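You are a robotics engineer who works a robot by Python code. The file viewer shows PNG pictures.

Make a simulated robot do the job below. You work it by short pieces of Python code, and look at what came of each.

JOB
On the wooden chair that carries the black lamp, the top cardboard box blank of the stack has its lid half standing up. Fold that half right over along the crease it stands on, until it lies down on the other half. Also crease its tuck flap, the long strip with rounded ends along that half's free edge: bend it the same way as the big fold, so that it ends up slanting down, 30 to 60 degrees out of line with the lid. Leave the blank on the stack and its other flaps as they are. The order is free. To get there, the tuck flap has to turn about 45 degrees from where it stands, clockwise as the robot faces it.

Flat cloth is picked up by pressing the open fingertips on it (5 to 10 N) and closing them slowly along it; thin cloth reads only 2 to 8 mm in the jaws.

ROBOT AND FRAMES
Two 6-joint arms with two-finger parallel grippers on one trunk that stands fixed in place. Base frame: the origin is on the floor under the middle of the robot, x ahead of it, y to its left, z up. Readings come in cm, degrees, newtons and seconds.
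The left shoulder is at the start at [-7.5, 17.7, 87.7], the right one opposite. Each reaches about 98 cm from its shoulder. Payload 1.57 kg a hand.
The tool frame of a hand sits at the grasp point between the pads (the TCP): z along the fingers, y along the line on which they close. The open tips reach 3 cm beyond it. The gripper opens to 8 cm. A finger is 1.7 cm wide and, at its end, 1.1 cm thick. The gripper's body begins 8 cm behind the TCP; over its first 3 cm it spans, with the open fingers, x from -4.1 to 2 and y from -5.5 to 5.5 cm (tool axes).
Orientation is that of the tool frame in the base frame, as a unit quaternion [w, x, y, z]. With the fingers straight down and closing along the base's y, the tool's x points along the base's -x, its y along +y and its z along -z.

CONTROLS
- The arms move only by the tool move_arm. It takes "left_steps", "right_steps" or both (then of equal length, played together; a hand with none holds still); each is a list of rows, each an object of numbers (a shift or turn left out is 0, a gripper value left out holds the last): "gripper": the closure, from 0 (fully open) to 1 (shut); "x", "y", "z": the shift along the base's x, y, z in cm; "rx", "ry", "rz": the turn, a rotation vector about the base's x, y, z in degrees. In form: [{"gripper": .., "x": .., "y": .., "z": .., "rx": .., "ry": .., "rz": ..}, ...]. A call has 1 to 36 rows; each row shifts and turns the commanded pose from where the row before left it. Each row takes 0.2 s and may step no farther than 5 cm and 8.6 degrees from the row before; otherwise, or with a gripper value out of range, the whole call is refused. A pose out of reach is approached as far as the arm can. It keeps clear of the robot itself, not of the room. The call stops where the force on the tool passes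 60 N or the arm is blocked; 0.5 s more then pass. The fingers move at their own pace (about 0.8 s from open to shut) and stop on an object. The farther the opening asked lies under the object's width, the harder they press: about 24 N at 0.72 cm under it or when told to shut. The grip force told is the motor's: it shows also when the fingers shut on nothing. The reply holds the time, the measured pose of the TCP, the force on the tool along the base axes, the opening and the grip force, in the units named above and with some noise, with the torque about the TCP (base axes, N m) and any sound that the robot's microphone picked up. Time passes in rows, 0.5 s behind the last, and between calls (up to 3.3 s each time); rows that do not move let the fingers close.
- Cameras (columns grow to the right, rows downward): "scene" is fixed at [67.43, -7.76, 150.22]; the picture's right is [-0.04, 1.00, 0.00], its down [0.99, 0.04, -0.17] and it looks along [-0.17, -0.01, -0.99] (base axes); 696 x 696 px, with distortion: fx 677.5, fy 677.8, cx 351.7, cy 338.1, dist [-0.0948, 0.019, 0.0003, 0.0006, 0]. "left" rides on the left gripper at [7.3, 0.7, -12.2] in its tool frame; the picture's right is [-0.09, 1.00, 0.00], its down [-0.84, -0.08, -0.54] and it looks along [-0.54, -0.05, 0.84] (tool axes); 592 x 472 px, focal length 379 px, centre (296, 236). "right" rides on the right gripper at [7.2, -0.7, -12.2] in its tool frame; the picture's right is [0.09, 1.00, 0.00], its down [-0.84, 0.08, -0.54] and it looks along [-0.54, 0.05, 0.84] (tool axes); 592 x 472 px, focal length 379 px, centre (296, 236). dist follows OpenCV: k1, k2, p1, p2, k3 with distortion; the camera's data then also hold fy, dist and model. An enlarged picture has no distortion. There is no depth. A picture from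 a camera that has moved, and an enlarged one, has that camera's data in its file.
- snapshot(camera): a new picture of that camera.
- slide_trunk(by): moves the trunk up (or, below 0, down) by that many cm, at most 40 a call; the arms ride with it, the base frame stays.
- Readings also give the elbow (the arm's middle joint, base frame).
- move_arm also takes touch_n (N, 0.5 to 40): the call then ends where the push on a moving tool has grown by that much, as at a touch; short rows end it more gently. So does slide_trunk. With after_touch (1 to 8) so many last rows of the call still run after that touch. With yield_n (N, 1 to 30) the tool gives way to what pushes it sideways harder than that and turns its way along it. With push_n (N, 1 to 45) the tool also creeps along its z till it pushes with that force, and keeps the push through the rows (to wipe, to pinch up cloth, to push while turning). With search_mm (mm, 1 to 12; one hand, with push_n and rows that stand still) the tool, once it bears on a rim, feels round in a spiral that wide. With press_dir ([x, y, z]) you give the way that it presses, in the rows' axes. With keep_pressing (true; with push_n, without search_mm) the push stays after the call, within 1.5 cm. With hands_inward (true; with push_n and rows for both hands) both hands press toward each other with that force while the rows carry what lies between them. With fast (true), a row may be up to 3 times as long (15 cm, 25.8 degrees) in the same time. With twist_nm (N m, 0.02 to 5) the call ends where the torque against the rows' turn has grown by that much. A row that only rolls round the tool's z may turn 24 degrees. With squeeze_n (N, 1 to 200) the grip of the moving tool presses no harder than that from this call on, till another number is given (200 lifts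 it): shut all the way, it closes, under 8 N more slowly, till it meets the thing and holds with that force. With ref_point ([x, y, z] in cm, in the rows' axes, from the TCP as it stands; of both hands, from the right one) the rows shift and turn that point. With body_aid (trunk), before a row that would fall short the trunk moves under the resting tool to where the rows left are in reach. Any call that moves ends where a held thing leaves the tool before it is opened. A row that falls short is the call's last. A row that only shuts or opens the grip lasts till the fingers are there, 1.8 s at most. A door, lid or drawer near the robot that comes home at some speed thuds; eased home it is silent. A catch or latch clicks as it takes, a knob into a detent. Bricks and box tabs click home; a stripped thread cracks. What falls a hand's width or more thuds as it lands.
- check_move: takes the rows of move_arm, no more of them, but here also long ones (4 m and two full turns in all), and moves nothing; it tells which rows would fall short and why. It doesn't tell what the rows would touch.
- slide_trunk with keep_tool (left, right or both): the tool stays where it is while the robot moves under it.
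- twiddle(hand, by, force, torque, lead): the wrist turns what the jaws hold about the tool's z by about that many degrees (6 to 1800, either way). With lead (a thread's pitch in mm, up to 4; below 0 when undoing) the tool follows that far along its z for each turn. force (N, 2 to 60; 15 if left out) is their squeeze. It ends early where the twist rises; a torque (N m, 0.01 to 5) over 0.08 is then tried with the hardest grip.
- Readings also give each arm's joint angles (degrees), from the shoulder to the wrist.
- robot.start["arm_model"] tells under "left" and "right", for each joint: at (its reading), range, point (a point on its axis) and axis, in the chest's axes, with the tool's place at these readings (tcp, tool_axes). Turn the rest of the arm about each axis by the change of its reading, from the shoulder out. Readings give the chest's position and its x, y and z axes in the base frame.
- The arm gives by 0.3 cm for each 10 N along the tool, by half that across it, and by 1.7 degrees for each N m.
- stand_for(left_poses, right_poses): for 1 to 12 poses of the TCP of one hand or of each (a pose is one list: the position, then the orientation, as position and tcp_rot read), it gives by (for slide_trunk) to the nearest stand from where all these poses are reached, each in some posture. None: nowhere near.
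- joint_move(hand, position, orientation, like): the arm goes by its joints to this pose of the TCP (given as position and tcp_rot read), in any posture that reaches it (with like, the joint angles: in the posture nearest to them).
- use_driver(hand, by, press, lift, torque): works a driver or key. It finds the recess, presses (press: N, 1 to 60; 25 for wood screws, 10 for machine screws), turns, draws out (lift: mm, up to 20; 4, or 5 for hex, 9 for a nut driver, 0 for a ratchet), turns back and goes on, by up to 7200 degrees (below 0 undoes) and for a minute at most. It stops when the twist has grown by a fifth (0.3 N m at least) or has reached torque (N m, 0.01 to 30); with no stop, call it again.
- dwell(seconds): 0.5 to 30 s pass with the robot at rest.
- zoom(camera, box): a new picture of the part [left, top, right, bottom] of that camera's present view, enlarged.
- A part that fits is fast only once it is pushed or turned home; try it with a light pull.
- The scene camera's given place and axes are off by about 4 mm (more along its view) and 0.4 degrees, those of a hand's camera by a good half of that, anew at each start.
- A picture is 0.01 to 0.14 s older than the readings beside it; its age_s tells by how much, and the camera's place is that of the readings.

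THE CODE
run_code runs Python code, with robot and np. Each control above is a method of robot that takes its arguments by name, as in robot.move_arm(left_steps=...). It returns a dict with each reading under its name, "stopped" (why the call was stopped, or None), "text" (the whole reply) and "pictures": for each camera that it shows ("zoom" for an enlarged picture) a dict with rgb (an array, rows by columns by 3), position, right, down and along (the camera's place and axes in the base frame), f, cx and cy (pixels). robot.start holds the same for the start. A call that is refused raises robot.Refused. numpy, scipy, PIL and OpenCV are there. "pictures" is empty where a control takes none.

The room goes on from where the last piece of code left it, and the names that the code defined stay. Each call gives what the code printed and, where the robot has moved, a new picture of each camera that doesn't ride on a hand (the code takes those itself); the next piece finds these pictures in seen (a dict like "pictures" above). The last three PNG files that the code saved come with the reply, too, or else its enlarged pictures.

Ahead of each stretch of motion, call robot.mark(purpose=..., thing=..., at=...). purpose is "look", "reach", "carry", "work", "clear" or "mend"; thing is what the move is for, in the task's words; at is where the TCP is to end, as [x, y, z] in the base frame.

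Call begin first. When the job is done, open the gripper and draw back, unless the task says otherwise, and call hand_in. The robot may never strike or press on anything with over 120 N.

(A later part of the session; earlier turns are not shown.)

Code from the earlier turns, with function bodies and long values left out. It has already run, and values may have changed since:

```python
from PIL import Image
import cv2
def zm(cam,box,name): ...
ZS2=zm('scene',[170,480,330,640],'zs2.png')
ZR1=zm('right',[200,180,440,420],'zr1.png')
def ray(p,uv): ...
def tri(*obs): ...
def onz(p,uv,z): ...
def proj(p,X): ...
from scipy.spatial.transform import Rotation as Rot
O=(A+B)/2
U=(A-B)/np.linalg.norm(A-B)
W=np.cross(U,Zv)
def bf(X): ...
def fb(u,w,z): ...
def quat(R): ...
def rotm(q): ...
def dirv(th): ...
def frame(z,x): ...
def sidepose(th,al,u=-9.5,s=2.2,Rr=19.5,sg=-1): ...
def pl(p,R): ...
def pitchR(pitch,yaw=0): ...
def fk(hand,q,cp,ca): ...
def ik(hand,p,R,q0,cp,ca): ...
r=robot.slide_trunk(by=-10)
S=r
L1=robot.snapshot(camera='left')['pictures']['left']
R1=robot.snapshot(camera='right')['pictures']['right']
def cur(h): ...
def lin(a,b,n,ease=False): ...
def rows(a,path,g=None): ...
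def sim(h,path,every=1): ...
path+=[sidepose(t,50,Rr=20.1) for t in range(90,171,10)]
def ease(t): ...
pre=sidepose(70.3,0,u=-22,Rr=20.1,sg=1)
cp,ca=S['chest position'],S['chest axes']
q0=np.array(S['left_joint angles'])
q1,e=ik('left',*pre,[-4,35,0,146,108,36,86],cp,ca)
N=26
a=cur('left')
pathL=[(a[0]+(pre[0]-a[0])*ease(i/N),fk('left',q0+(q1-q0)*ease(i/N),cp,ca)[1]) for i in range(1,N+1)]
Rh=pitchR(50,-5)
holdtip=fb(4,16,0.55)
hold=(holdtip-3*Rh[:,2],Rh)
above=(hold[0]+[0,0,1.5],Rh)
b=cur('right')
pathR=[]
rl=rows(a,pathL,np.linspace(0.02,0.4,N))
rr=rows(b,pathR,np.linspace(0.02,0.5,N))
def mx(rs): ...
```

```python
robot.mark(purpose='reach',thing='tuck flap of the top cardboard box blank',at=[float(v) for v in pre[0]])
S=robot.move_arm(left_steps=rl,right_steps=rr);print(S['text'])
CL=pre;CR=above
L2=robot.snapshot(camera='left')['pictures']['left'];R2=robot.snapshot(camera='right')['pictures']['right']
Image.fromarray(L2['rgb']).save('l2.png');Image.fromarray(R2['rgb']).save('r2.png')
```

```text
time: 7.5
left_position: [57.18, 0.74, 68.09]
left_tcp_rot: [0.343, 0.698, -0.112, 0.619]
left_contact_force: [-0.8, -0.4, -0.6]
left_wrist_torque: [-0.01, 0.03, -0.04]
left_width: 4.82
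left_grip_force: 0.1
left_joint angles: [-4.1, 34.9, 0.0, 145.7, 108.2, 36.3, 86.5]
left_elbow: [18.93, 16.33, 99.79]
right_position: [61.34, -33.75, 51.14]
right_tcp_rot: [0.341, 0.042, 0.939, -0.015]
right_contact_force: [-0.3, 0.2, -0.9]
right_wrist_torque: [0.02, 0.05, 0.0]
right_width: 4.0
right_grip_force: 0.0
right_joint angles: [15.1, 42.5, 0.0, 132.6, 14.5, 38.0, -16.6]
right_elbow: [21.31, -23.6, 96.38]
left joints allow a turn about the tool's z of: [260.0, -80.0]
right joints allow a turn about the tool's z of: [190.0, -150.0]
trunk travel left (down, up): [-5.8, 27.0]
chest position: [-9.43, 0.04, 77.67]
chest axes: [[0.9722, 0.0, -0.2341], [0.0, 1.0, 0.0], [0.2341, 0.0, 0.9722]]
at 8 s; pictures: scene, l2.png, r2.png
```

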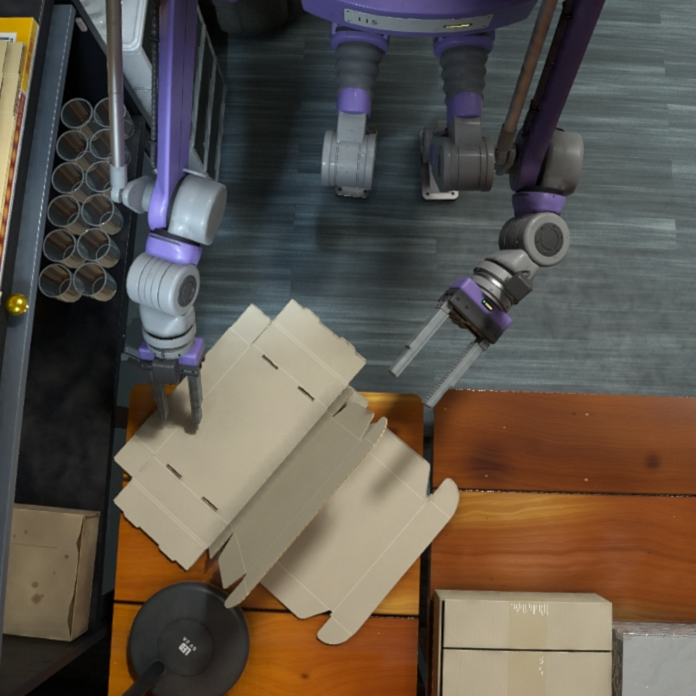

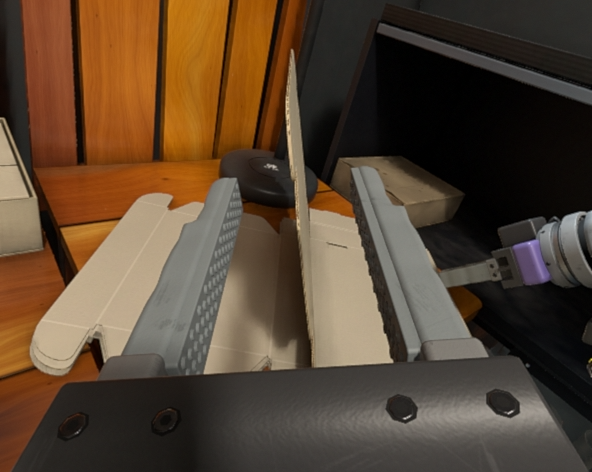

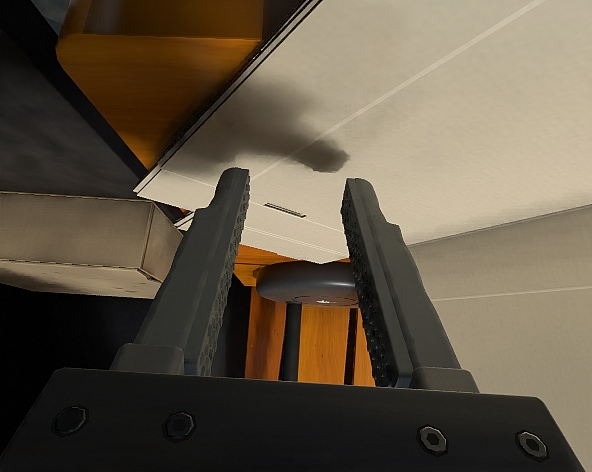

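```python
ZL3=zm('left',[200,40,400,240],'zl3.png')
ZL4=zm('left',[210,190,410,390],'zl4.png')
ZS6=zm('scene',[330,330,470,470],'zs6.png')
def lidpt(u,r,th=70.3,Oo=None): return (O if Oo is None else Oo)+u*U+r*dirv(th)
def overlay(p,segs,name,pts=()):
    im=np.ascontiguousarray(p['rgb'].copy());k=2 if im.shape[0]<600 else 1.5
    im=cv2.resize(im,None,fx=k,fy=k,interpolation=cv2.INTER_CUBIC)
    for a,b,c in segs:
        for t in np.linspace(0,1,30):
            x=proj(p,a+(b-a)*t)*k
            if abs(x).max()<5000: cv2.circle(im,(int(x[0]),int(x[1])),1,c,-1)
    for X in pts:
        x=proj(p,X)*k;cv2.drawMarker(im,(int(x[0]),int(x[1])),(255,255,0),cv2.MARKER_CROSS,12,1)
    Image.fromarray(im).save(name)
segs=[(lidpt(-11,20.1),lidpt(11,20.1),(255,0,0)),(lidpt(-11,24.6),lidpt(11,24.6),(0,255,0)),(lidpt(-11,4.5),lidpt(11,4.5),(0,0,255)),(lidpt(-11,0),lidpt(11,0),(0,255,255))]
p,R=cur('left');tips=[p+R@np.array([0,s*2.41,3]) for s in (-1,1)]
overlay(ZL3,segs,'zl3.png',tips);overlay(ZL4,segs,'zl4.png',tips);overlay(ZS6,segs,'zs6.png',tips)
```

```text
at 8 s; pictures: zl3.png, zl4.png, zs6.png
```

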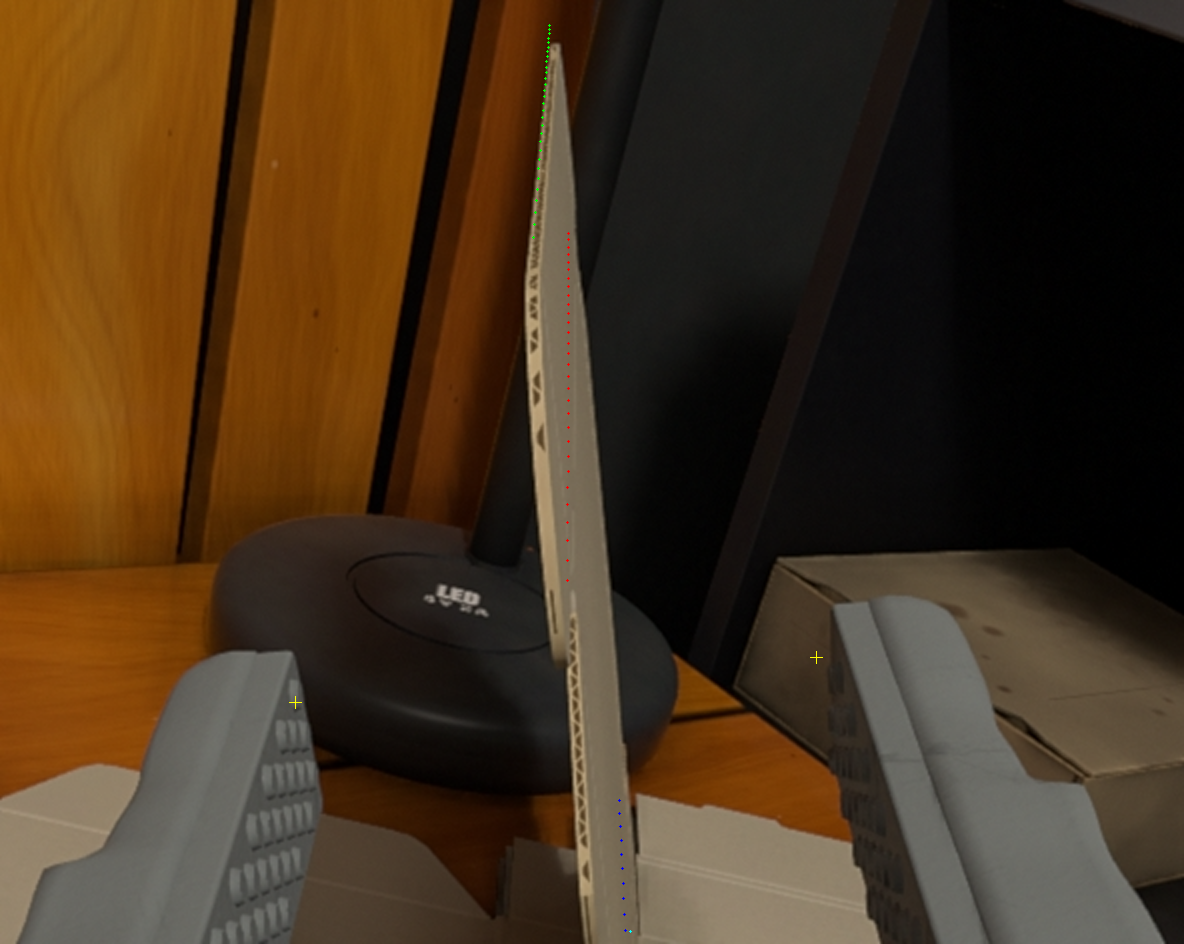

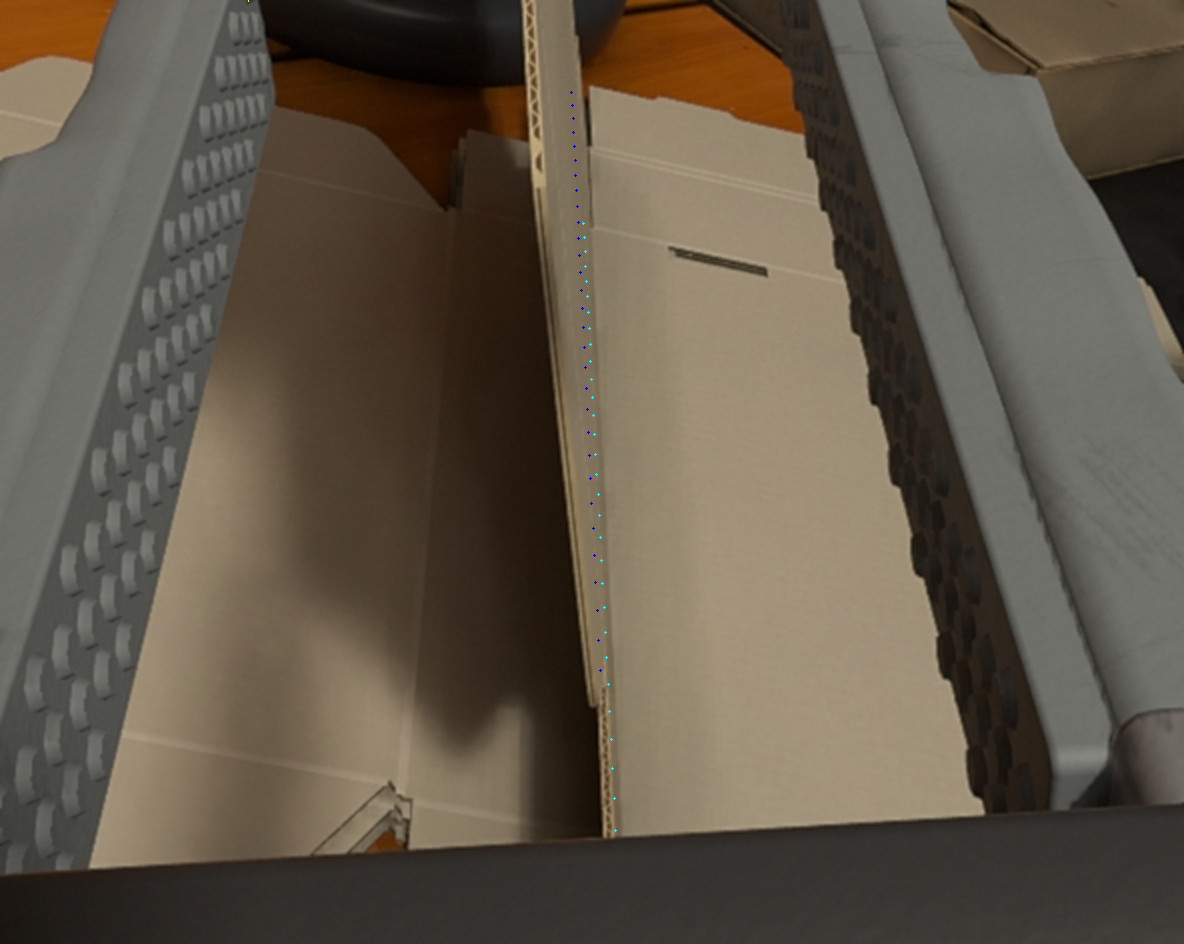

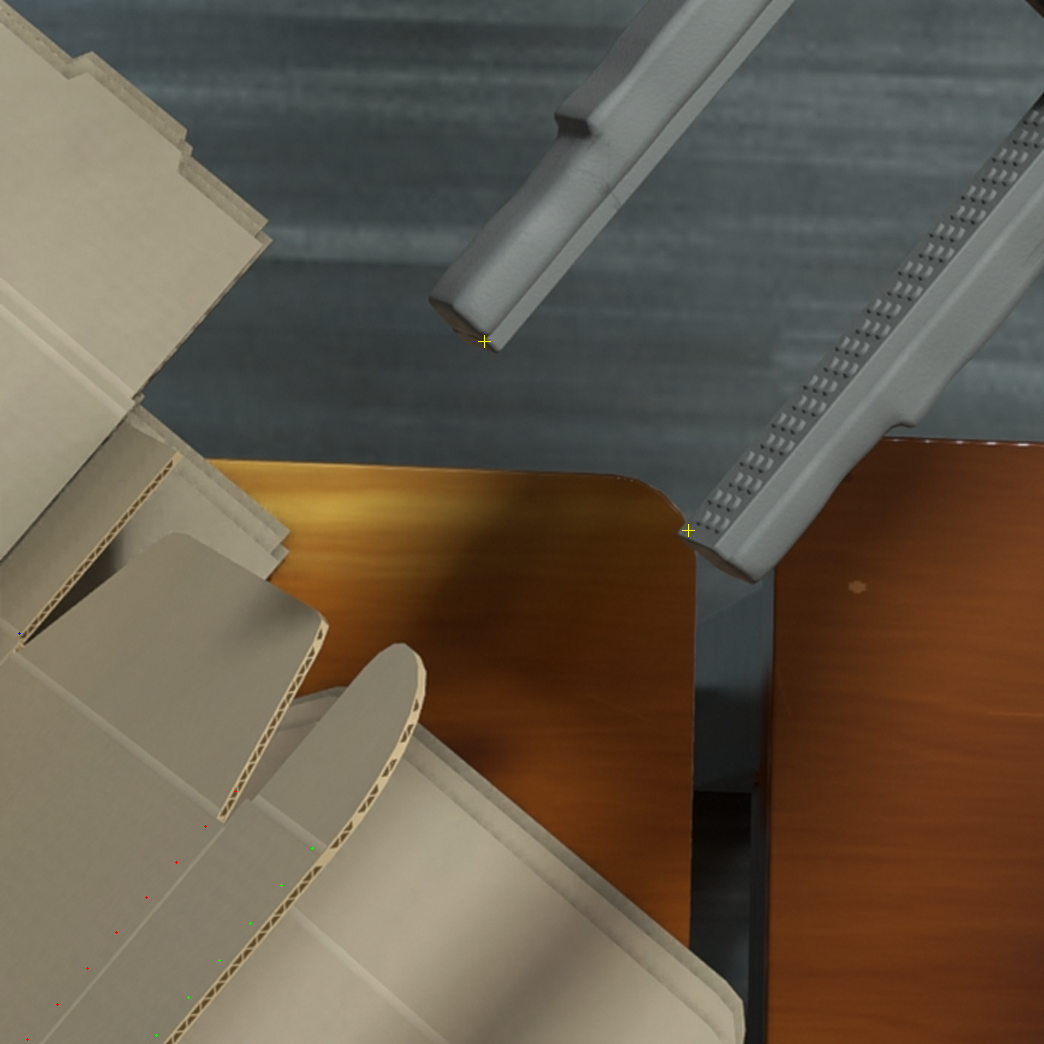

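```python
def lf(X,th=70.3):
    v=X-O;return np.array([v@U,v@dirv(th),v@dirv(th+90)])
h=lambda uv,k:(uv[0]/k,uv[1]/k)
for n,a_,b_ in [('junction',(222,820),(570,595)),('dust top corner',(325,622),(586,890)),('tipL top',(718,556),(292,653)),('tipR top',(499,351),(835,604))]:
    X,e=tri((ZS6,h(a_,1.5)),(ZL3,h(b_,2)));print(n,lf(X),e)
print([lf(t) for t in tips])
X,e=tri((ZS2,(342,484)),(ZL3,h((553,46),2)),(ZR1,(366,396)));print('far top',lf(X),e)
X,e=tri((ZS2,(262,190)),(ZL4,h((592,228),2)),(ZR1,(276,148)));print('A',bf(X),e)
X,e=tri((ZS2,(85,390)),(ZL4,h((591,87),2)),(ZR1,(208,199)));print('side corner',bf(X),e)
ZR4=zm('right',[40,0,340,240],'zr4.png')
```

```text
junction [-10.52  19.74  -0.13] [0.13, 0.13]
dust top corner [-14.3   17.21  -0.16] [0.13, 0.13]
tipL top [-18.98  22.92  -2.51] [0.25, 0.25]
tipR top [-19.07  22.94   2.54] [0.14, 0.14]
[array([-19.06,  22.36,  -2.32]), array([-19.07,  22.38,   2.5 ])]
far top [11.34 24.46 -0.09] [0.16, 0.34, 0.36]
A [11.32  0.06 -0.03] [0.08, 0.34, 0.28]
side corner [20.55  0.38 -0.22] [0.21, 0.3, 0.22]
at 8 s; pictures: zr4.png
```

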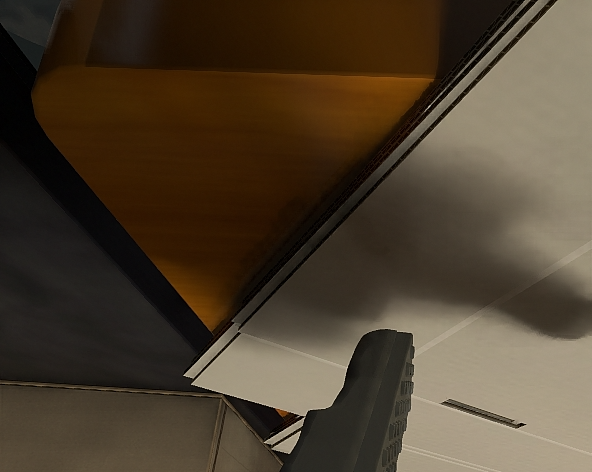

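```python
robot.mark(purpose='work',thing='flat half of the top cardboard box blank, held down',at=[float(v) for v in hold[0]])
S=robot.move_arm(right_steps=[dict(z=-0.6),dict(z=-0.5),dict(z=-0.2),dict(z=0),dict(z=0)],push_n=8,press_dir=[0,0,-1],keep_pressing=True)
print(S['text'])
TH=70.3
K=O+20.0*dirv(TH)-0.15*dirv(TH+90)
def grippose(Kp,ang,u=-9.0,s=2.3): return Kp+u*U+s*dirv(ang),frame(U,dirv(ang))
g0=grippose(K,TH)
robot.mark(purpose='reach',thing='tuck flap',at=[float(v) for v in g0[0]])
pth=lin(CL,g0,8,True)
S=robot.move_arm(left_steps=rows(CL,pth,np.linspace(0.45,0.78,8)));CL=g0
print(S['text'])
def snap(c,n):
    p=robot.snapshot(camera=c)['pictures'][c];Image.fromarray(p['rgb']).save(n);return p
L3=snap('left','l3.png');ZS7=zm('scene',[290,350,450,510],'zs7.png')
```

```text
time: 8.7
left_position: [57.15, 0.77, 68.11]
left_tcp_rot: [0.342, 0.698, -0.113, 0.619]
left_contact_force: [-0.3, -0.8, 0.0]
left_mean force: [-0.06, 0.33, 0.07]
left_wrist_torque: [-0.01, 0.04, 0.02]
left_width: 4.82
left_grip_force: 0.1
left_joint angles: [-4.1, 34.9, 0.0, 145.7, 108.1, 36.3, 86.5]
left_elbow: [18.93, 16.33, 99.79]
right_position: [61.43, -33.57, 49.45]
right_tcp_rot: [0.345, 0.042, 0.938, -0.015]
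right_contact_force: [0.7, -0.1, 9.6]
right_mean force: [1.03, -0.23, 9.38]
right_still pressing with: 8
right_wrist_torque: [-0.06, -0.17, 0.03]
right_width: 4.0
right_grip_force: 0.2
right_joint angles: [15.0, 45.0, 0.0, 134.5, 14.6, 37.7, -16.6]
right_elbow: [22.14, -23.75, 95.25]
right joints allow a turn about the tool's z of: [190.0, -150.0]
trunk travel left (down, up): [-5.8, 27.0]
chest position: [-9.47, 0.06, 77.67]
chest axes: [[0.9724, -0.0001, -0.2335], [0.0, 1.0, -0.0003], [0.2335, 0.0003, 0.9724]]
time: 10.8
left_position: [67.52, -7.2, 68.0]
left_tcp_rot: [0.342, 0.697, -0.113, 0.62]
left_contact_force: [-0.3, 0.3, 0.3]
left_wrist_torque: [0.04, 0.0, 0.01]
left_width: 1.77
left_grip_force: 0.0
left_joint angles: [-11.1, 44.4, 0.0, 129.5, 112.2, 29.7, 81.8]
left_elbow: [21.94, 13.1, 95.46]
right_position: [61.43, -33.57, 49.46]
right_tcp_rot: [0.344, 0.042, 0.938, -0.015]
right_contact_force: [-0.1, 0.2, 7.9]
right_still pressing with: 8
right_wrist_torque: [0.02, -0.14, 0.06]
right_width: 4.0
right_grip_force: 0.1
right_joint angles: [15.0, 44.9, 0.0, 134.5, 14.5, 37.7, -16.6]
right_elbow: [22.03, -23.81, 95.27]
left joints allow a turn about the tool's z of: [250.0, -90.0]
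trunk travel left (down, up): [-5.8, 27.0]
chest position: [-9.45, 0.06, 77.66]
chest axes: [[0.9723, -0.0001, -0.2337], [0.0, 1.0, -0.0003], [0.2337, 0.0003, 0.9723]]
at 11 s; pictures: scene, l3.png, zs7.png
```

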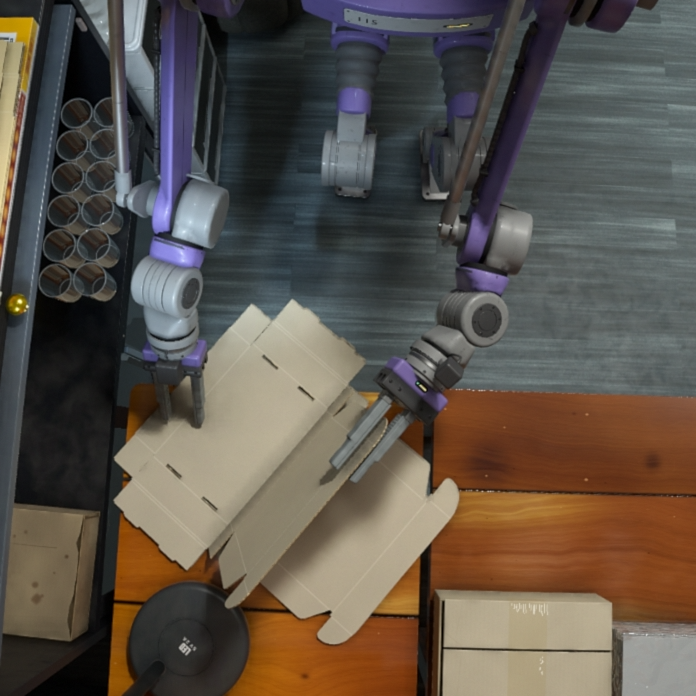

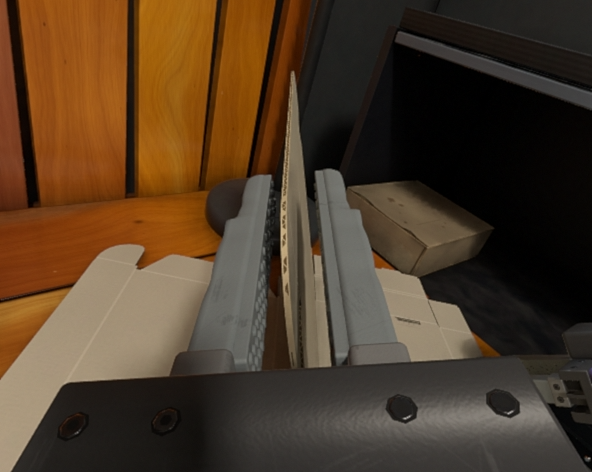

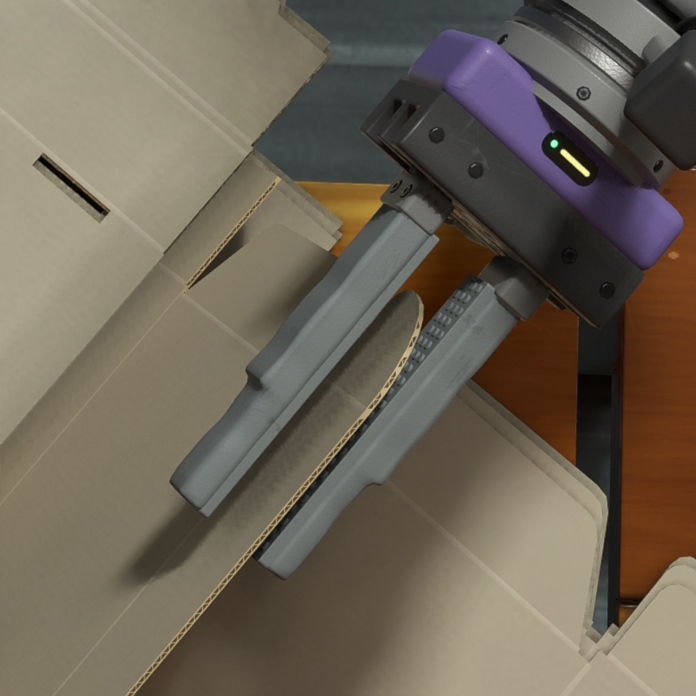

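```python
def tw(al,lift=0.15): return grippose(K+dirv(TH)*lift*min(1,al/25),TH+al)
g1=tw(70)
robot.mark(purpose='work',thing='tuck flap',at=[float(v) for v in g1[0]])
S=robot.move_arm(left_steps=[dict(gripper=1.0)])
print({k:S[k] for k in ('left_width','left_grip_force','left_contact_force','left_wrist_torque')})
pth=[tw(70*ease(i/14)) for i in range(1,15)]
S=robot.move_arm(left_steps=rows(CL,pth)+[dict(),dict(),dict()]);CL=g1
print(S['text'])
L4=snap('left','l4.png');ZS8=zm('scene',[100,280,480,660],'zs8.png');R4=snap('right','r4.png')
print([robot.snapshot(camera='left').get('left_wrist_torque') for i in range(3)])
```

```text
{'left_width': 0.12, 'left_grip_force': 23.8, 'left_contact_force': [0.8, -0.6, 0.6], 'left_wrist_torque': [-0.03, -0.07, -0.06]}
time: 15.0
left_position: [65.98, -9.15, 67.58]
left_tcp_rot: [-0.071, 0.505, -0.493, 0.705]
left_contact_force: [-0.6, 0.6, -1.6]
left_mean force: [-1.15, -0.02, -1.05]
left_wrist_torque: [-0.15, -0.1, -0.31]
left_width: 0.12
left_grip_force: 24.1
left_joint angles: [-13.1, 44.2, 0.0, 131.8, 113.1, 28.2, 10.8]
left_elbow: [21.79, 12.47, 95.39]
right_position: [61.43, -33.57, 49.45]
right_tcp_rot: [0.344, 0.042, 0.938, -0.015]
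right_contact_force: [0.5, 0.2, 7.4]
right_mean force: [0.8, -0.38, 8.64]
right_still pressing with: 8
right_wrist_torque: [0.02, -0.13, 0.02]
right_width: 4.0
right_grip_force: 0.0
right_joint angles: [15.0, 45.0, 0.0, 134.5, 14.6, 37.7, -16.6]
right_elbow: [21.99, -24.2, 95.35]
left joints allow a turn about the tool's z of: [180.0, -160.0]
trunk travel left (down, up): [-5.8, 27.0]
chest position: [-9.47, 0.06, 77.66]
chest axes: [[0.9723, -0.0001, -0.2336], [0.0, 1.0, -0.0003], [0.2336, 0.0003, 0.9723]]
[None, None, None]
at 15 s; pictures: scene, l4.png, zs8.png, r4.png
```

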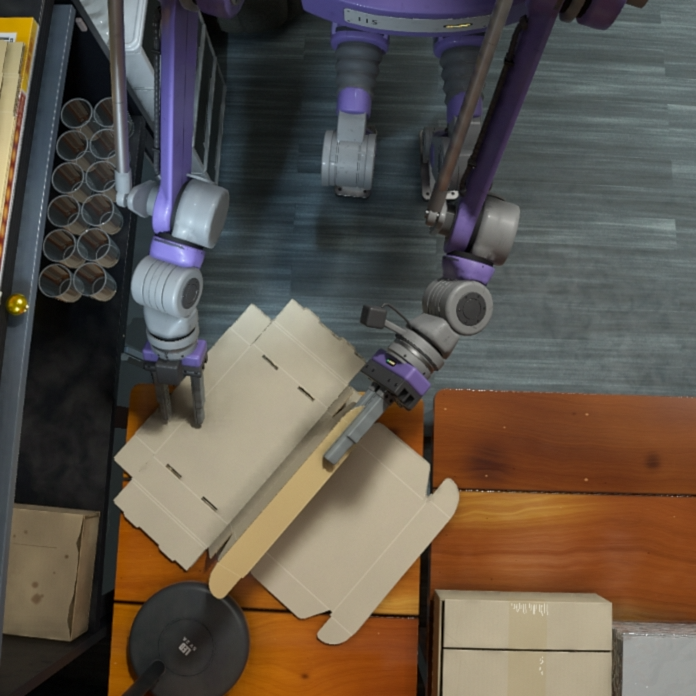

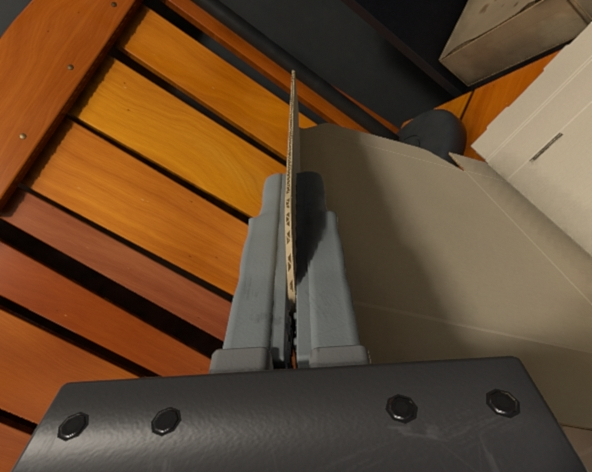

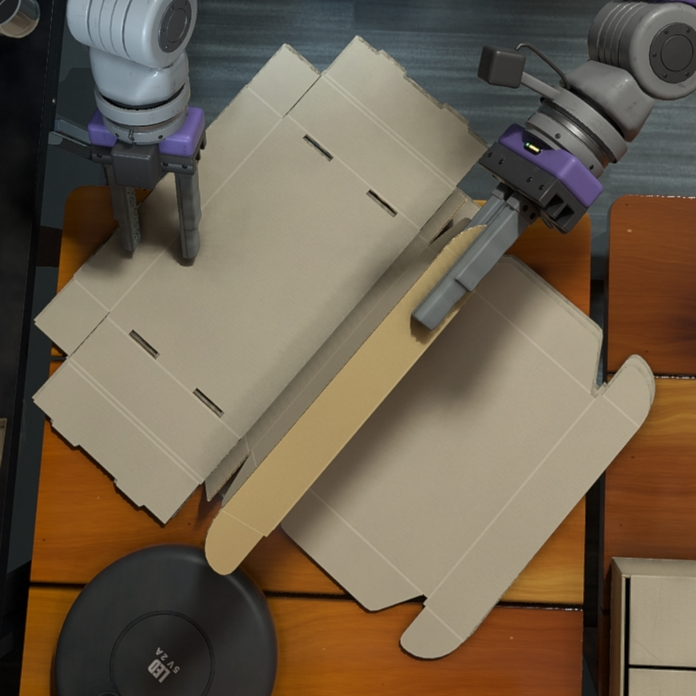

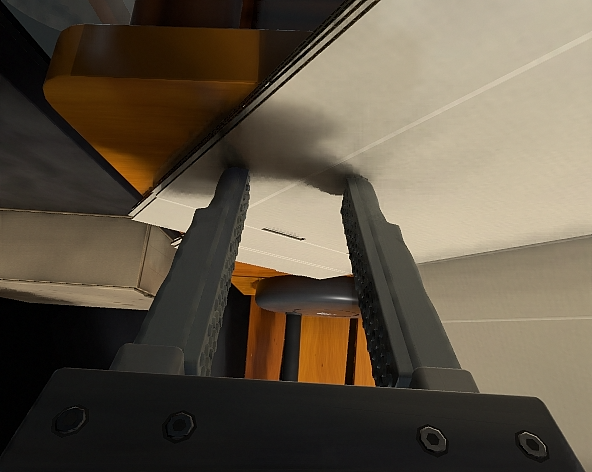

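```python
g2=tw(45,0.05)
robot.mark(purpose='work',thing='tuck flap',at=[float(v) for v in g2[0]])
pth=[tw(70-25*ease(i/5),0.15-0.02*i) for i in range(1,6)]
S=robot.move_arm(left_steps=rows(CL,pth)+[dict(gripper=0.7)]);CL=g2
print(S['text'])
L5=snap('left','l5.png');ZS9=zm('scene',[100,280,480,660],'zs9.png');ZL5=zm('left',[240,40,540,280],'zl5.png')
```

```text
time: 16.7
left_position: [66.42, -8.64, 67.94]
left_tcp_rot: [0.08, 0.603, -0.37, 0.703]
left_contact_force: [-0.8, 0.1, -0.5]
left_wrist_torque: [0.02, -0.01, 0.02]
left_width: 2.43
left_grip_force: 0.1
left_joint angles: [-12.7, 43.8, 0.0, 130.7, 113.1, 28.0, 35.9]
left_elbow: [21.73, 12.49, 95.68]
right_position: [61.43, -33.57, 49.45]
right_tcp_rot: [0.344, 0.042, 0.938, -0.015]
right_contact_force: [0.7, -0.7, 9.0]
right_still pressing with: 8
right_wrist_torque: [0.02, -0.16, 0.08]
right_width: 4.0
right_grip_force: 0.0
right_joint angles: [15.0, 45.0, 0.0, 134.5, 14.6, 37.7, -16.7]
right_elbow: [21.99, -24.2, 95.35]
left joints allow a turn about the tool's z of: [200.0, -130.0]
trunk travel left (down, up): [-5.8, 27.0]
chest position: [-9.46, 0.06, 77.66]
chest axes: [[0.9723, -0.0001, -0.2336], [0.0, 1.0, -0.0003], [0.2336, 0.0003, 0.9723]]
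at 17 s; pictures: scene, l5.png, zs9.png, zl5.png
```

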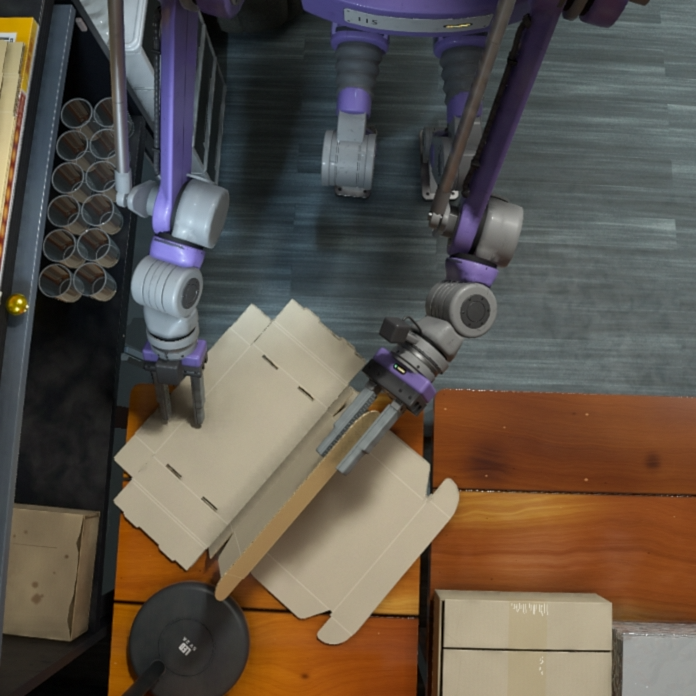

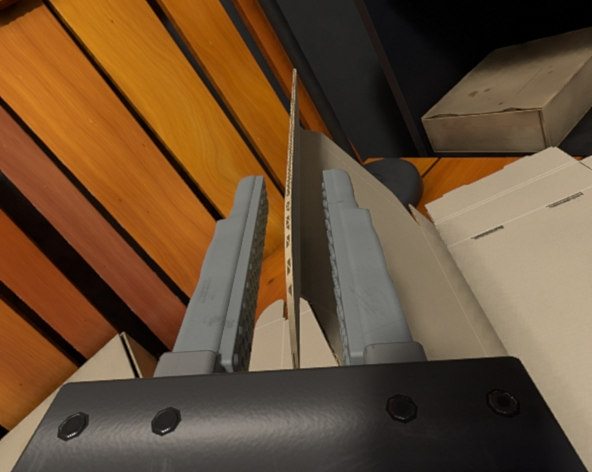

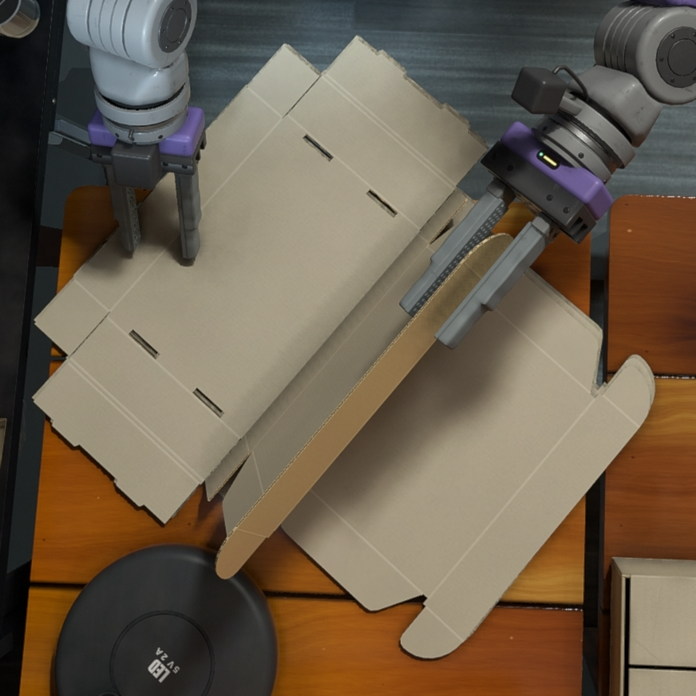

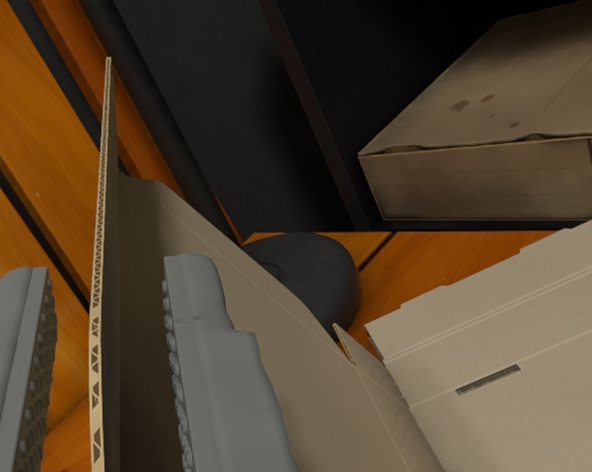

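```python
Xt,e=tri((ZS9,(227,531)),(ZL5,(108,58)));print(bf(Xt),e)
d=bf(Xt)-bf(K);print('flap dir',np.degrees(np.arctan2(d[2],-d[1])),np.hypot(d[1],d[2]))
from scipy.spatial import cKDTree
from scipy.interpolate import CubicSpline
def box(x,y,z,st=0.5):
    g=np.meshgrid(*[np.linspace(a,b,max(2,int((b-a)/st)+1)) for a,b in (x,y,z)]);return np.column_stack([v.ravel() for v in g])
def gpts(op,hand='left'):
    o=op/2
    tip=np.vstack([box((-.8,.8),(o,o+1.1),(-1.5,3),.25),box((-.8,.8),(-o-1.1,-o),(-1.5,3),.25)])
    cy=.7 if hand=='left' else -.7
    rest=np.vstack([box((-.9,.9),(o,o+1.8),(-8,-1.5)),box((-.9,.9),(-o-1.8,-o),(-8,-1.5)),box((-4.1,2),(-4.5,4.5),(-11,-8)),box((-4,4),(-4.5,4.5),(-26,-11),1),box((5,10),(cy-2.2,cy+2.2),(-15.5,-11))])
    return tip,rest
def lidpts(th,be=0,al=46):
    out=[]
    for r in np.arange(0,4.6,.3): out+=[O+u*U+r*dirv(th) for u in np.arange(-15.6,15.7,.3)]
    c=O+4.5*dirv(th)
    for r in np.arange(0,15.6,.3): out+=[c+u*U+r*dirv(th+be) for u in np.arange(-14.4,14.5,.3)]
    c=c+15.5*dirv(th+be)
    for r in np.arange(0,4.5,.3): out+=[c+u*U+r*dirv(th+be+al) for u in np.arange(-15.3,15.4,.3)]
    return cKDTree(np.array(out)-0.15*dirv(th+90))
def clr(tree,pose,op,hand='left'): return [round(float(tree.query(pose[0]+g@pose[1].T)[0].min()),1) for g in gpts(op,hand)]
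def zdir(yaw,pitch): y,p=np.radians([yaw,pitch]);return np.array([np.cos(p)*np.cos(y),np.cos(p)*np.sin(y),-np.sin(p)])
TIP=np.array([[sx*.6,sy*1.05,3] for sx in(-1,1) for sy in(-1,1)])
def pushR(th):
    t=(th-70)/100
    return frame(zdir(np.interp(t,[0,.5,1],[-60,-51,-36]),np.interp(t,[0,.5,1],[6,25,42])),dirv(np.interp(t,[0,1],[110,172])))
def pushpose(th,r=11,u=-5,gap=0,R=None):
    R=pushR(th) if R is None else R;n=dirv(th+90)
    off=((TIP-[0,0,3])@R.T@n).max()
    return O+u*U+r*dirv(th)-(0.22+off+gap)*n-3*R[:,2],R
start=pushpose(70.3,gap=1.0)
print('start',bf(start[0]),bf(CL[0]))
wp=[CL[0],CL[0]+2.6*dirv(115),CL[0]+4.6*dirv(115)-1.0*dirv(205),fb(-9,-8.3,25.3),fb(-8.8,-11,21),fb(-8.3,-10.0,15),start[0]]
wp=np.array(wp);s=np.r_[0,np.cumsum(np.linalg.norm(np.diff(wp,axis=0),axis=1))];cs=CubicSpline(s/s[-1],wp)
N=16;rv=Rot.from_matrix(start[1]@CL[1].T).as_rotvec()
ts=[ease(i/N) for i in range(1,N+1)]
pth1=[(cs(t),Rot.from_rotvec(rv*np.clip((t-.4)/.6,0,1)).as_matrix()@CL[1]) for t in ts]
gr1=[0.7 if t<.42 else 1.0 for t in ts]
T=lidpts(70.3)
for p_,g_ in zip(pth1,gr1): print(bf(p_[0]),clr(T,p_,2.4),clr(T,p_,0),g_)
ths=np.arange(70,171,10.)
for th in ths:
    T=lidpts(th-6,10) if th>80 else lidpts(th);print(th,clr(T,pushpose(th),0),'right',clr(T,cur('right'),4,'right'))
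Rp=frame(zdir(-31,48),W)
sim('left',pth1[::3]+[pushpose(t) for t in ths]+[pushpose(180,2.5,-1,R=Rp)])
```

```text
[11.81 -4.73 22.6 ] [0.01, 0.01]
flap dir 119.41045969242539 4.391572562940994
start [-7.77 -7.03  9.89] [-9.   -5.92 20.91]
[-9.   -5.53 21.49] [1.2, 1.2] [0.0, 0.0] 0.7
[-9.   -4.99 22.71] [1.2, 1.2] [0.0, 0.1] 0.7
[-9.   -4.62 24.36] [1.3, 1.2] [1.0, 0.9] 0.7
[-9.   -5.07 25.67] [2.0, 1.7] [2.0, 1.7] 0.7
[-9.01 -6.77 25.84] [1.6, 1.3] [2.4, 1.7] 0.7
[-8.99 -8.8  25.  ] [2.2, 1.5] [3.4, 1.7] 0.7
[ -8.94 -10.18  23.51] [2.7, 1.8] [3.9, 1.8] 1.0
[ -8.84 -10.89  21.65] [2.3, 1.9] [3.5, 2.0] 1.0
[ -8.71 -11.07  19.67] [1.6, 1.4] [2.8, 2.0] 1.0
[ -8.55 -10.86  17.75] [1.5, 1.5] [2.4, 2.0] 1.0
[ -8.39 -10.36  15.93] [1.5, 1.7] [2.4, 2.6] 1.0
[-8.23 -9.67 14.27] [1.3, 1.7] [2.2, 2.6] 1.0
[-8.08 -8.92 12.81] [1.0, 1.5] [1.9, 2.4] 1.0
[-7.95 -8.19 11.59] [0.7, 1.3] [1.5, 2.2] 1.0
[-7.84 -7.54 10.61] [0.4, 1.1] [1.2, 2.0] 1.0
[-7.77 -7.03  9.89] [0.1, 0.9] [0.9, 1.8] 1.0
70.0 [0.1, 0.8] right [13.1, 14.7]
80.0 [0.1, 0.7] right [13.1, 14.6]
90.0 [0.1, 0.8] right [13.1, 14.4]
100.0 [0.1, 0.8] right [13.0, 10.6]
110.0 [0.1, 1.0] right [12.5, 6.6]
120.0 [0.1, 1.2] right [10.7, 2.6]
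130.0 [0.1, 1.3] right [8.5, 0.1]
140.0 [0.1, 1.6] right [6.2, 0.1]
150.0 [0.1, 1.9] right [3.6, 0.1]
160.0 [0.1, 2.2] right [1.0, 0.1]
170.0 [0.1, 2.5] right [0.0, 0.0]
0 [66.28 -8.82 68.49] [-13.  43.   0. 130. 113.  28.  35.] 0.0 wrist [49.  5. 68.]
1 [66.   -9.19 72.67] [-14.  37.   0. 126. 114.  27.  35.] 0.0 wrist [49.  4. 73.]
2 [69.2  -5.2  70.51] [ -9.  42.   0. 124. 109.  32.  40.] 0.0 wrist [52.  9. 71.]
3 [69.92 -4.9  64.75] [ -6.  51.   0. 125.  99.  42.  50.] 0.0 wrist [55. 11. 66.]
4 [69.1  -6.72 59.81] [ -6.  58.   0. 125.  94.  49.  56.] 0.0 wrist [56. 11. 62.]
5 [68.18 -8.4  56.89] [ -6.  63.   0. 125.  91.  53.  59.] 0.0 wrist [57. 11. 59.]
6 [67.63 -9.1  57.19] [ -7.  62.   0. 126.  91.  53.  59.] 0.0 wrist [57. 10. 59.]
7 [ 66.47 -10.57  58.11] [ -9.  57.   0. 127.  87.  48.  56.] 0.0 wrist [55.  8. 62.]
8 [ 65.26 -12.14  58.71] [-11.  53.   0. 128.  81.  44.  54.] 0.0 wrist [53.  6. 64.]
9 [ 64.03 -13.76  58.97] [-14.  50.   0. 128.  75.  39.  54.] 0.0 wrist [52.  3. 66.]
10 [ 62.81 -15.38  58.88] [-16.  48.   0. 128.  68.  35.  54.] 0.0 wrist [50.  1. 67.]
11 [ 61.64 -16.96  58.46] [-19.  46.   0. 129.  59.  32.  57.] 0.0 wrist [49. -1. 68.]
12 [ 60.53 -18.47  57.69] [-22.  45.   0. 129.  47.  29.  62.] 0.0 wrist [48. -4. 68.]
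13 [ 59.54 -19.84  56.63] [-24.  45.   0. 130.  34.  27.  69.] 0.0 wrist [46. -7. 68.]
14 [ 58.72 -21.03  55.29] [-27.  46.   0. 130.  21.  27.  76.] 0.0 wrist [45. -9. 68.]
15 [ 58.09 -22.    53.72] [-29.  48.   0. 130.   9.  28.  82.] 0.0 wrist [ 45. -11.  67.]
16 [ 57.67 -22.73  51.97] [-31.  50.   0. 130.  -0.  31.  86.] 0.0 wrist [ 44. -13.  67.]
17 [ 65.92 -19.04  50.19] [-26.  58.   0. 117.  -1.  36.  77.] 0.0 wrist [ 53. -11.  67.]
at 17 s; pictures: none, as the robot has not moved
```

```python
robot.mark(purpose='reach',thing='back of the standing lid half',at=[float(v) for v in start[0]])
gr1=[0.7]*4+[1.0]*12
S=robot.move_arm(left_steps=rows(CL,pth1,gr1));CL=start
print(S['stopped'],S['left_position'],S['left_contact_force'],S['left_width'])
if S['stopped'] is None:
    pth=[pushpose(70.3)]+[pushpose(t) for t in np.linspace(74,108,9)]
    robot.mark(purpose='work',thing='lid half, folded over along its crease',at=[float(v) for v in pth[-1][0]])
    S=robot.move_arm(left_steps=rows(CL,pth));CL=pth[-1]
    print(S['text'])
L6=snap('left','l6.png');ZS10=zm('scene',[100,280,480,660],'zs10.png');R6=snap('right','r6.png')
```

```text
None [68.05, -8.4, 56.89] [-0.9, -0.5, -0.7] 0.03
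time: 23.6
left_position: [63.0, -15.01, 58.89]
left_tcp_rot: [-0.055, -0.556, 0.604, -0.568]
left_contact_force: [0.8, -0.5, 0.3]
left_wrist_torque: [-0.04, -0.06, 0.01]
left_width: 0.03
left_grip_force: 18.1
left_joint angles: [-15.7, 48.0, 0.0, 128.6, 69.3, 35.9, 54.2]
left_elbow: [22.63, 10.96, 93.38]
right_position: [61.41, -33.57, 49.45]
right_tcp_rot: [0.344, 0.042, 0.938, -0.016]
right_contact_force: [1.2, 0.7, 8.2]
right_still pressing with: 8
right_wrist_torque: [0.01, -0.12, -0.04]
right_width: 4.0
right_grip_force: 0.1
right_joint angles: [15.0, 45.0, 0.0, 134.5, 14.5, 37.7, -16.6]
right_elbow: [21.94, -23.75, 95.16]
left joints allow a turn about the tool's z of: [220.0, -110.0]
trunk travel left (down, up): [-5.8, 27.0]
chest position: [-9.47, 0.06, 77.66]
chest axes: [[0.9723, -0.0001, -0.2336], [0.0, 1.0, -0.0003], [0.2336, 0.0003, 0.9723]]
at 24 s; pictures: scene, l6.png, zs10.png, r6.png
```

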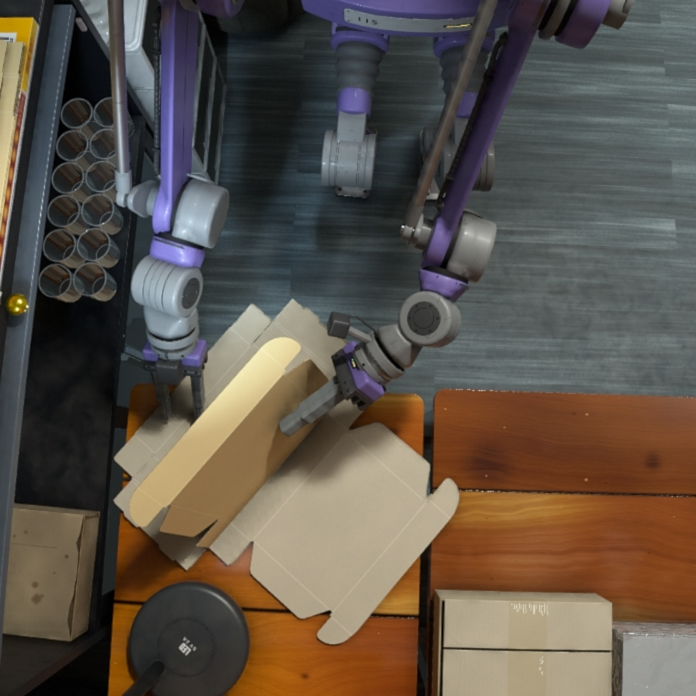

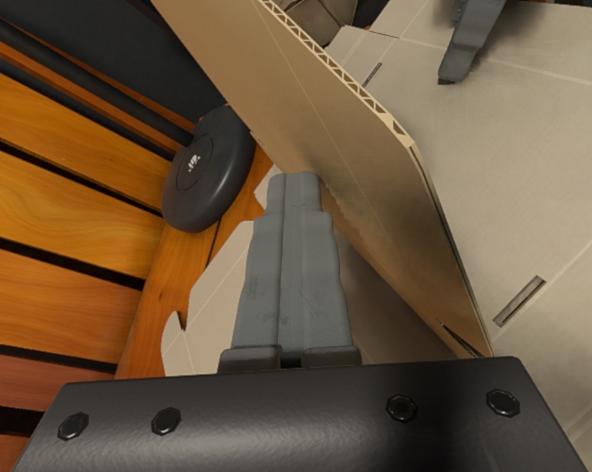

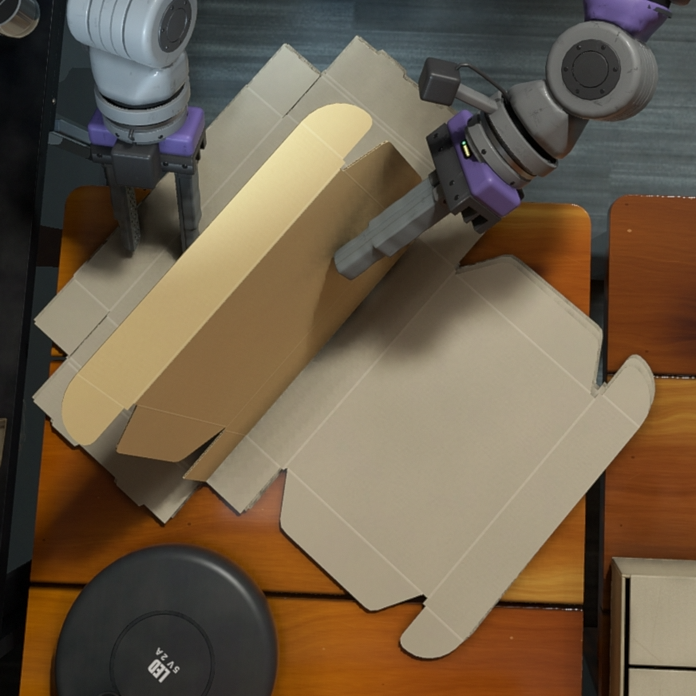

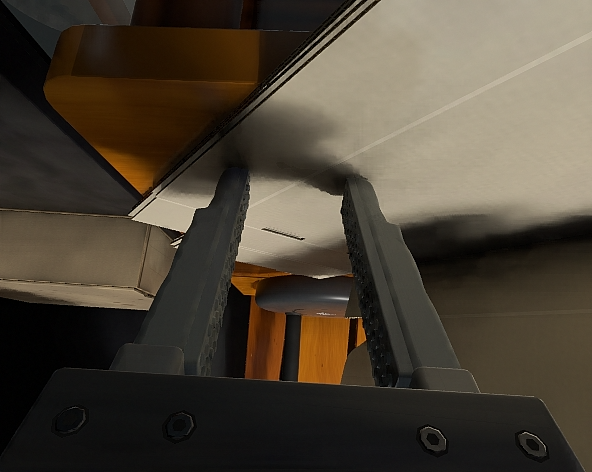

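```python
def onu(p,uv,u):
    o,d=ray(p,uv);return o+d*(u-(o-O)@U)/(d@U)
def oncyl(p,uv,c,r,pick=0):
    o,d=ray(p,uv);o2=bf(o)[1:]-c;d2=np.array([d@W,d[2]])
    t=np.sort(np.roots([d2@d2,2*o2@d2,o2@o2-r*r]).real)[pick];return bf(o+d*t)
def ang(a,b): d=np.array(b)[-2:]-np.array(a)[-2:];return round(float(np.degrees(np.arctan2(d[1],-d[0]))%360),1)
c0=np.array([-.1,0]);c1=oncyl(ZS10,(224,429),c0,4.6);c2=oncyl(ZS10,(135,405),c1[1:],15.6);c3=oncyl(ZS10,(77,374),c2[1:],4.4)
print(c1,c2,c3,ang(c0,c1),ang(c1,c2),ang(c2,c3))
b=cur('right');Rend=pitchR(58,-5)
end=(np.array([42,-35.,71]),Rend)
N=16
pthR=[]
for i in range(1,N+1):
    t=ease(min(1,i/11));c=b[0]+np.array([-7,-0.8,8.])
    pthR.append(((1-t)**2*b[0]+2*t*(1-t)*c+t*t*end[0],Rot.from_rotvec(Rot.from_matrix(Rend@b[1].T).as_rotvec()*t).as_matrix()@b[1]))
ths=[110,112,114,116,119,123,128,133,138,143,148,153,158,162,165,167]
pthL=[pushpose(t) for t in ths]
for t,a_,b_ in zip(ths,pthL,pthR):
    T=lidpts(t-5,9);gl=cKDTree(a_[0]+np.vstack(gpts(0))@a_[1].T)
    print(t,b_[0],'right-lid',clr(T,b_,4,'right'),'right-left',clr(gl,b_,4,'right'))
sim('right',pthR,4)
rl=rows(CL,pthL);rr=rows(b,pthR);print(mx(rl),mx(rr));print(robot.check_move(left_steps=rl,right_steps=rr)['text'])
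```

```text
[10.85  1.23  4.4 ] [10.63  5.64 19.37] [11.27  9.71 21.03] 106.8 106.4 157.7
110 [ 60.59 -33.66  50.38] right-lid [12.6, 6.5] right-left [13.7, 11.6]
112 [ 59.43 -33.78  51.7 ] right-lid [12.4, 5.8] right-left [13.2, 12.0]
114 [ 57.94 -33.93  53.38] right-lid [11.9, 5.2] right-left [13.1, 12.4]
116 [ 56.16 -34.08  55.38] right-lid [9.9, 4.6] right-left [13.0, 12.8]
119 [ 54.14 -34.25  57.63] right-lid [7.7, 5.0] right-left [13.0, 12.9]
123 [ 51.94 -34.41  60.08] right-lid [5.9, 5.3] right-left [13.6, 12.2]
128 [ 49.65 -34.56  62.61] right-lid [4.6, 5.3] right-left [13.0, 11.8]
133 [ 47.37 -34.7   65.12] right-lid [4.9, 7.7] right-left [11.8, 11.2]
138 [ 45.24 -34.83  67.46] right-lid [7.5, 10.9] right-left [11.1, 11.0]
143 [ 43.4  -34.93  69.47] right-lid [10.6, 14.2] right-left [10.5, 11.4]
148 [ 42. -35.  71.] right-lid [13.5, 17.3] right-left [10.2, 11.9]
153 [ 42. -35.  71.] right-lid [15.0, 18.7] right-left [9.5, 11.1]
158 [ 42. -35.  71.] right-lid [16.3, 20.0] right-left [9.0, 10.6]
162 [ 42. -35.  71.] right-lid [17.3, 21.0] right-left [8.6, 10.3]
165 [ 42. -35.  71.] right-lid [18.1, 21.8] right-left [8.4, 10.3]
167 [ 42. -35.  71.] right-lid [18.6, 22.4] right-left [8.3, 10.3]
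0 [ 60.59 -33.66  50.38] [ 15.  43.   0. 135.  15.  38. -17.] 0.0 wrist [ 47. -32.  67.]
4 [ 54.14 -34.25  57.63] [ 18.  27.   0. 132.  16.  42. -20.] 0.0 wrist [ 41. -33.  75.]
8 [ 45.24 -34.83  67.46] [ 24.   5.   0. 121.  20.  47. -26.] 0.0 wrist [ 33. -34.  86.]
12 [ 42. -35.  71.] [ 26.  -3.   0. 115.  21.  49. -29.] 0.0 wrist [ 30. -34.  90.]
15 [ 42. -35.  71.] [ 26.  -3.   0. 115.  21.  49. -29.] 0.0 wrist [ 30. -34.  90.]
(np.float64(1.01353658391549), np.float64(3.5537749369215033)) (np.float64(3.421892483202298), np.float64(0.9398315455112732))
every row is in reach
at 24 s; pictures: scene
```

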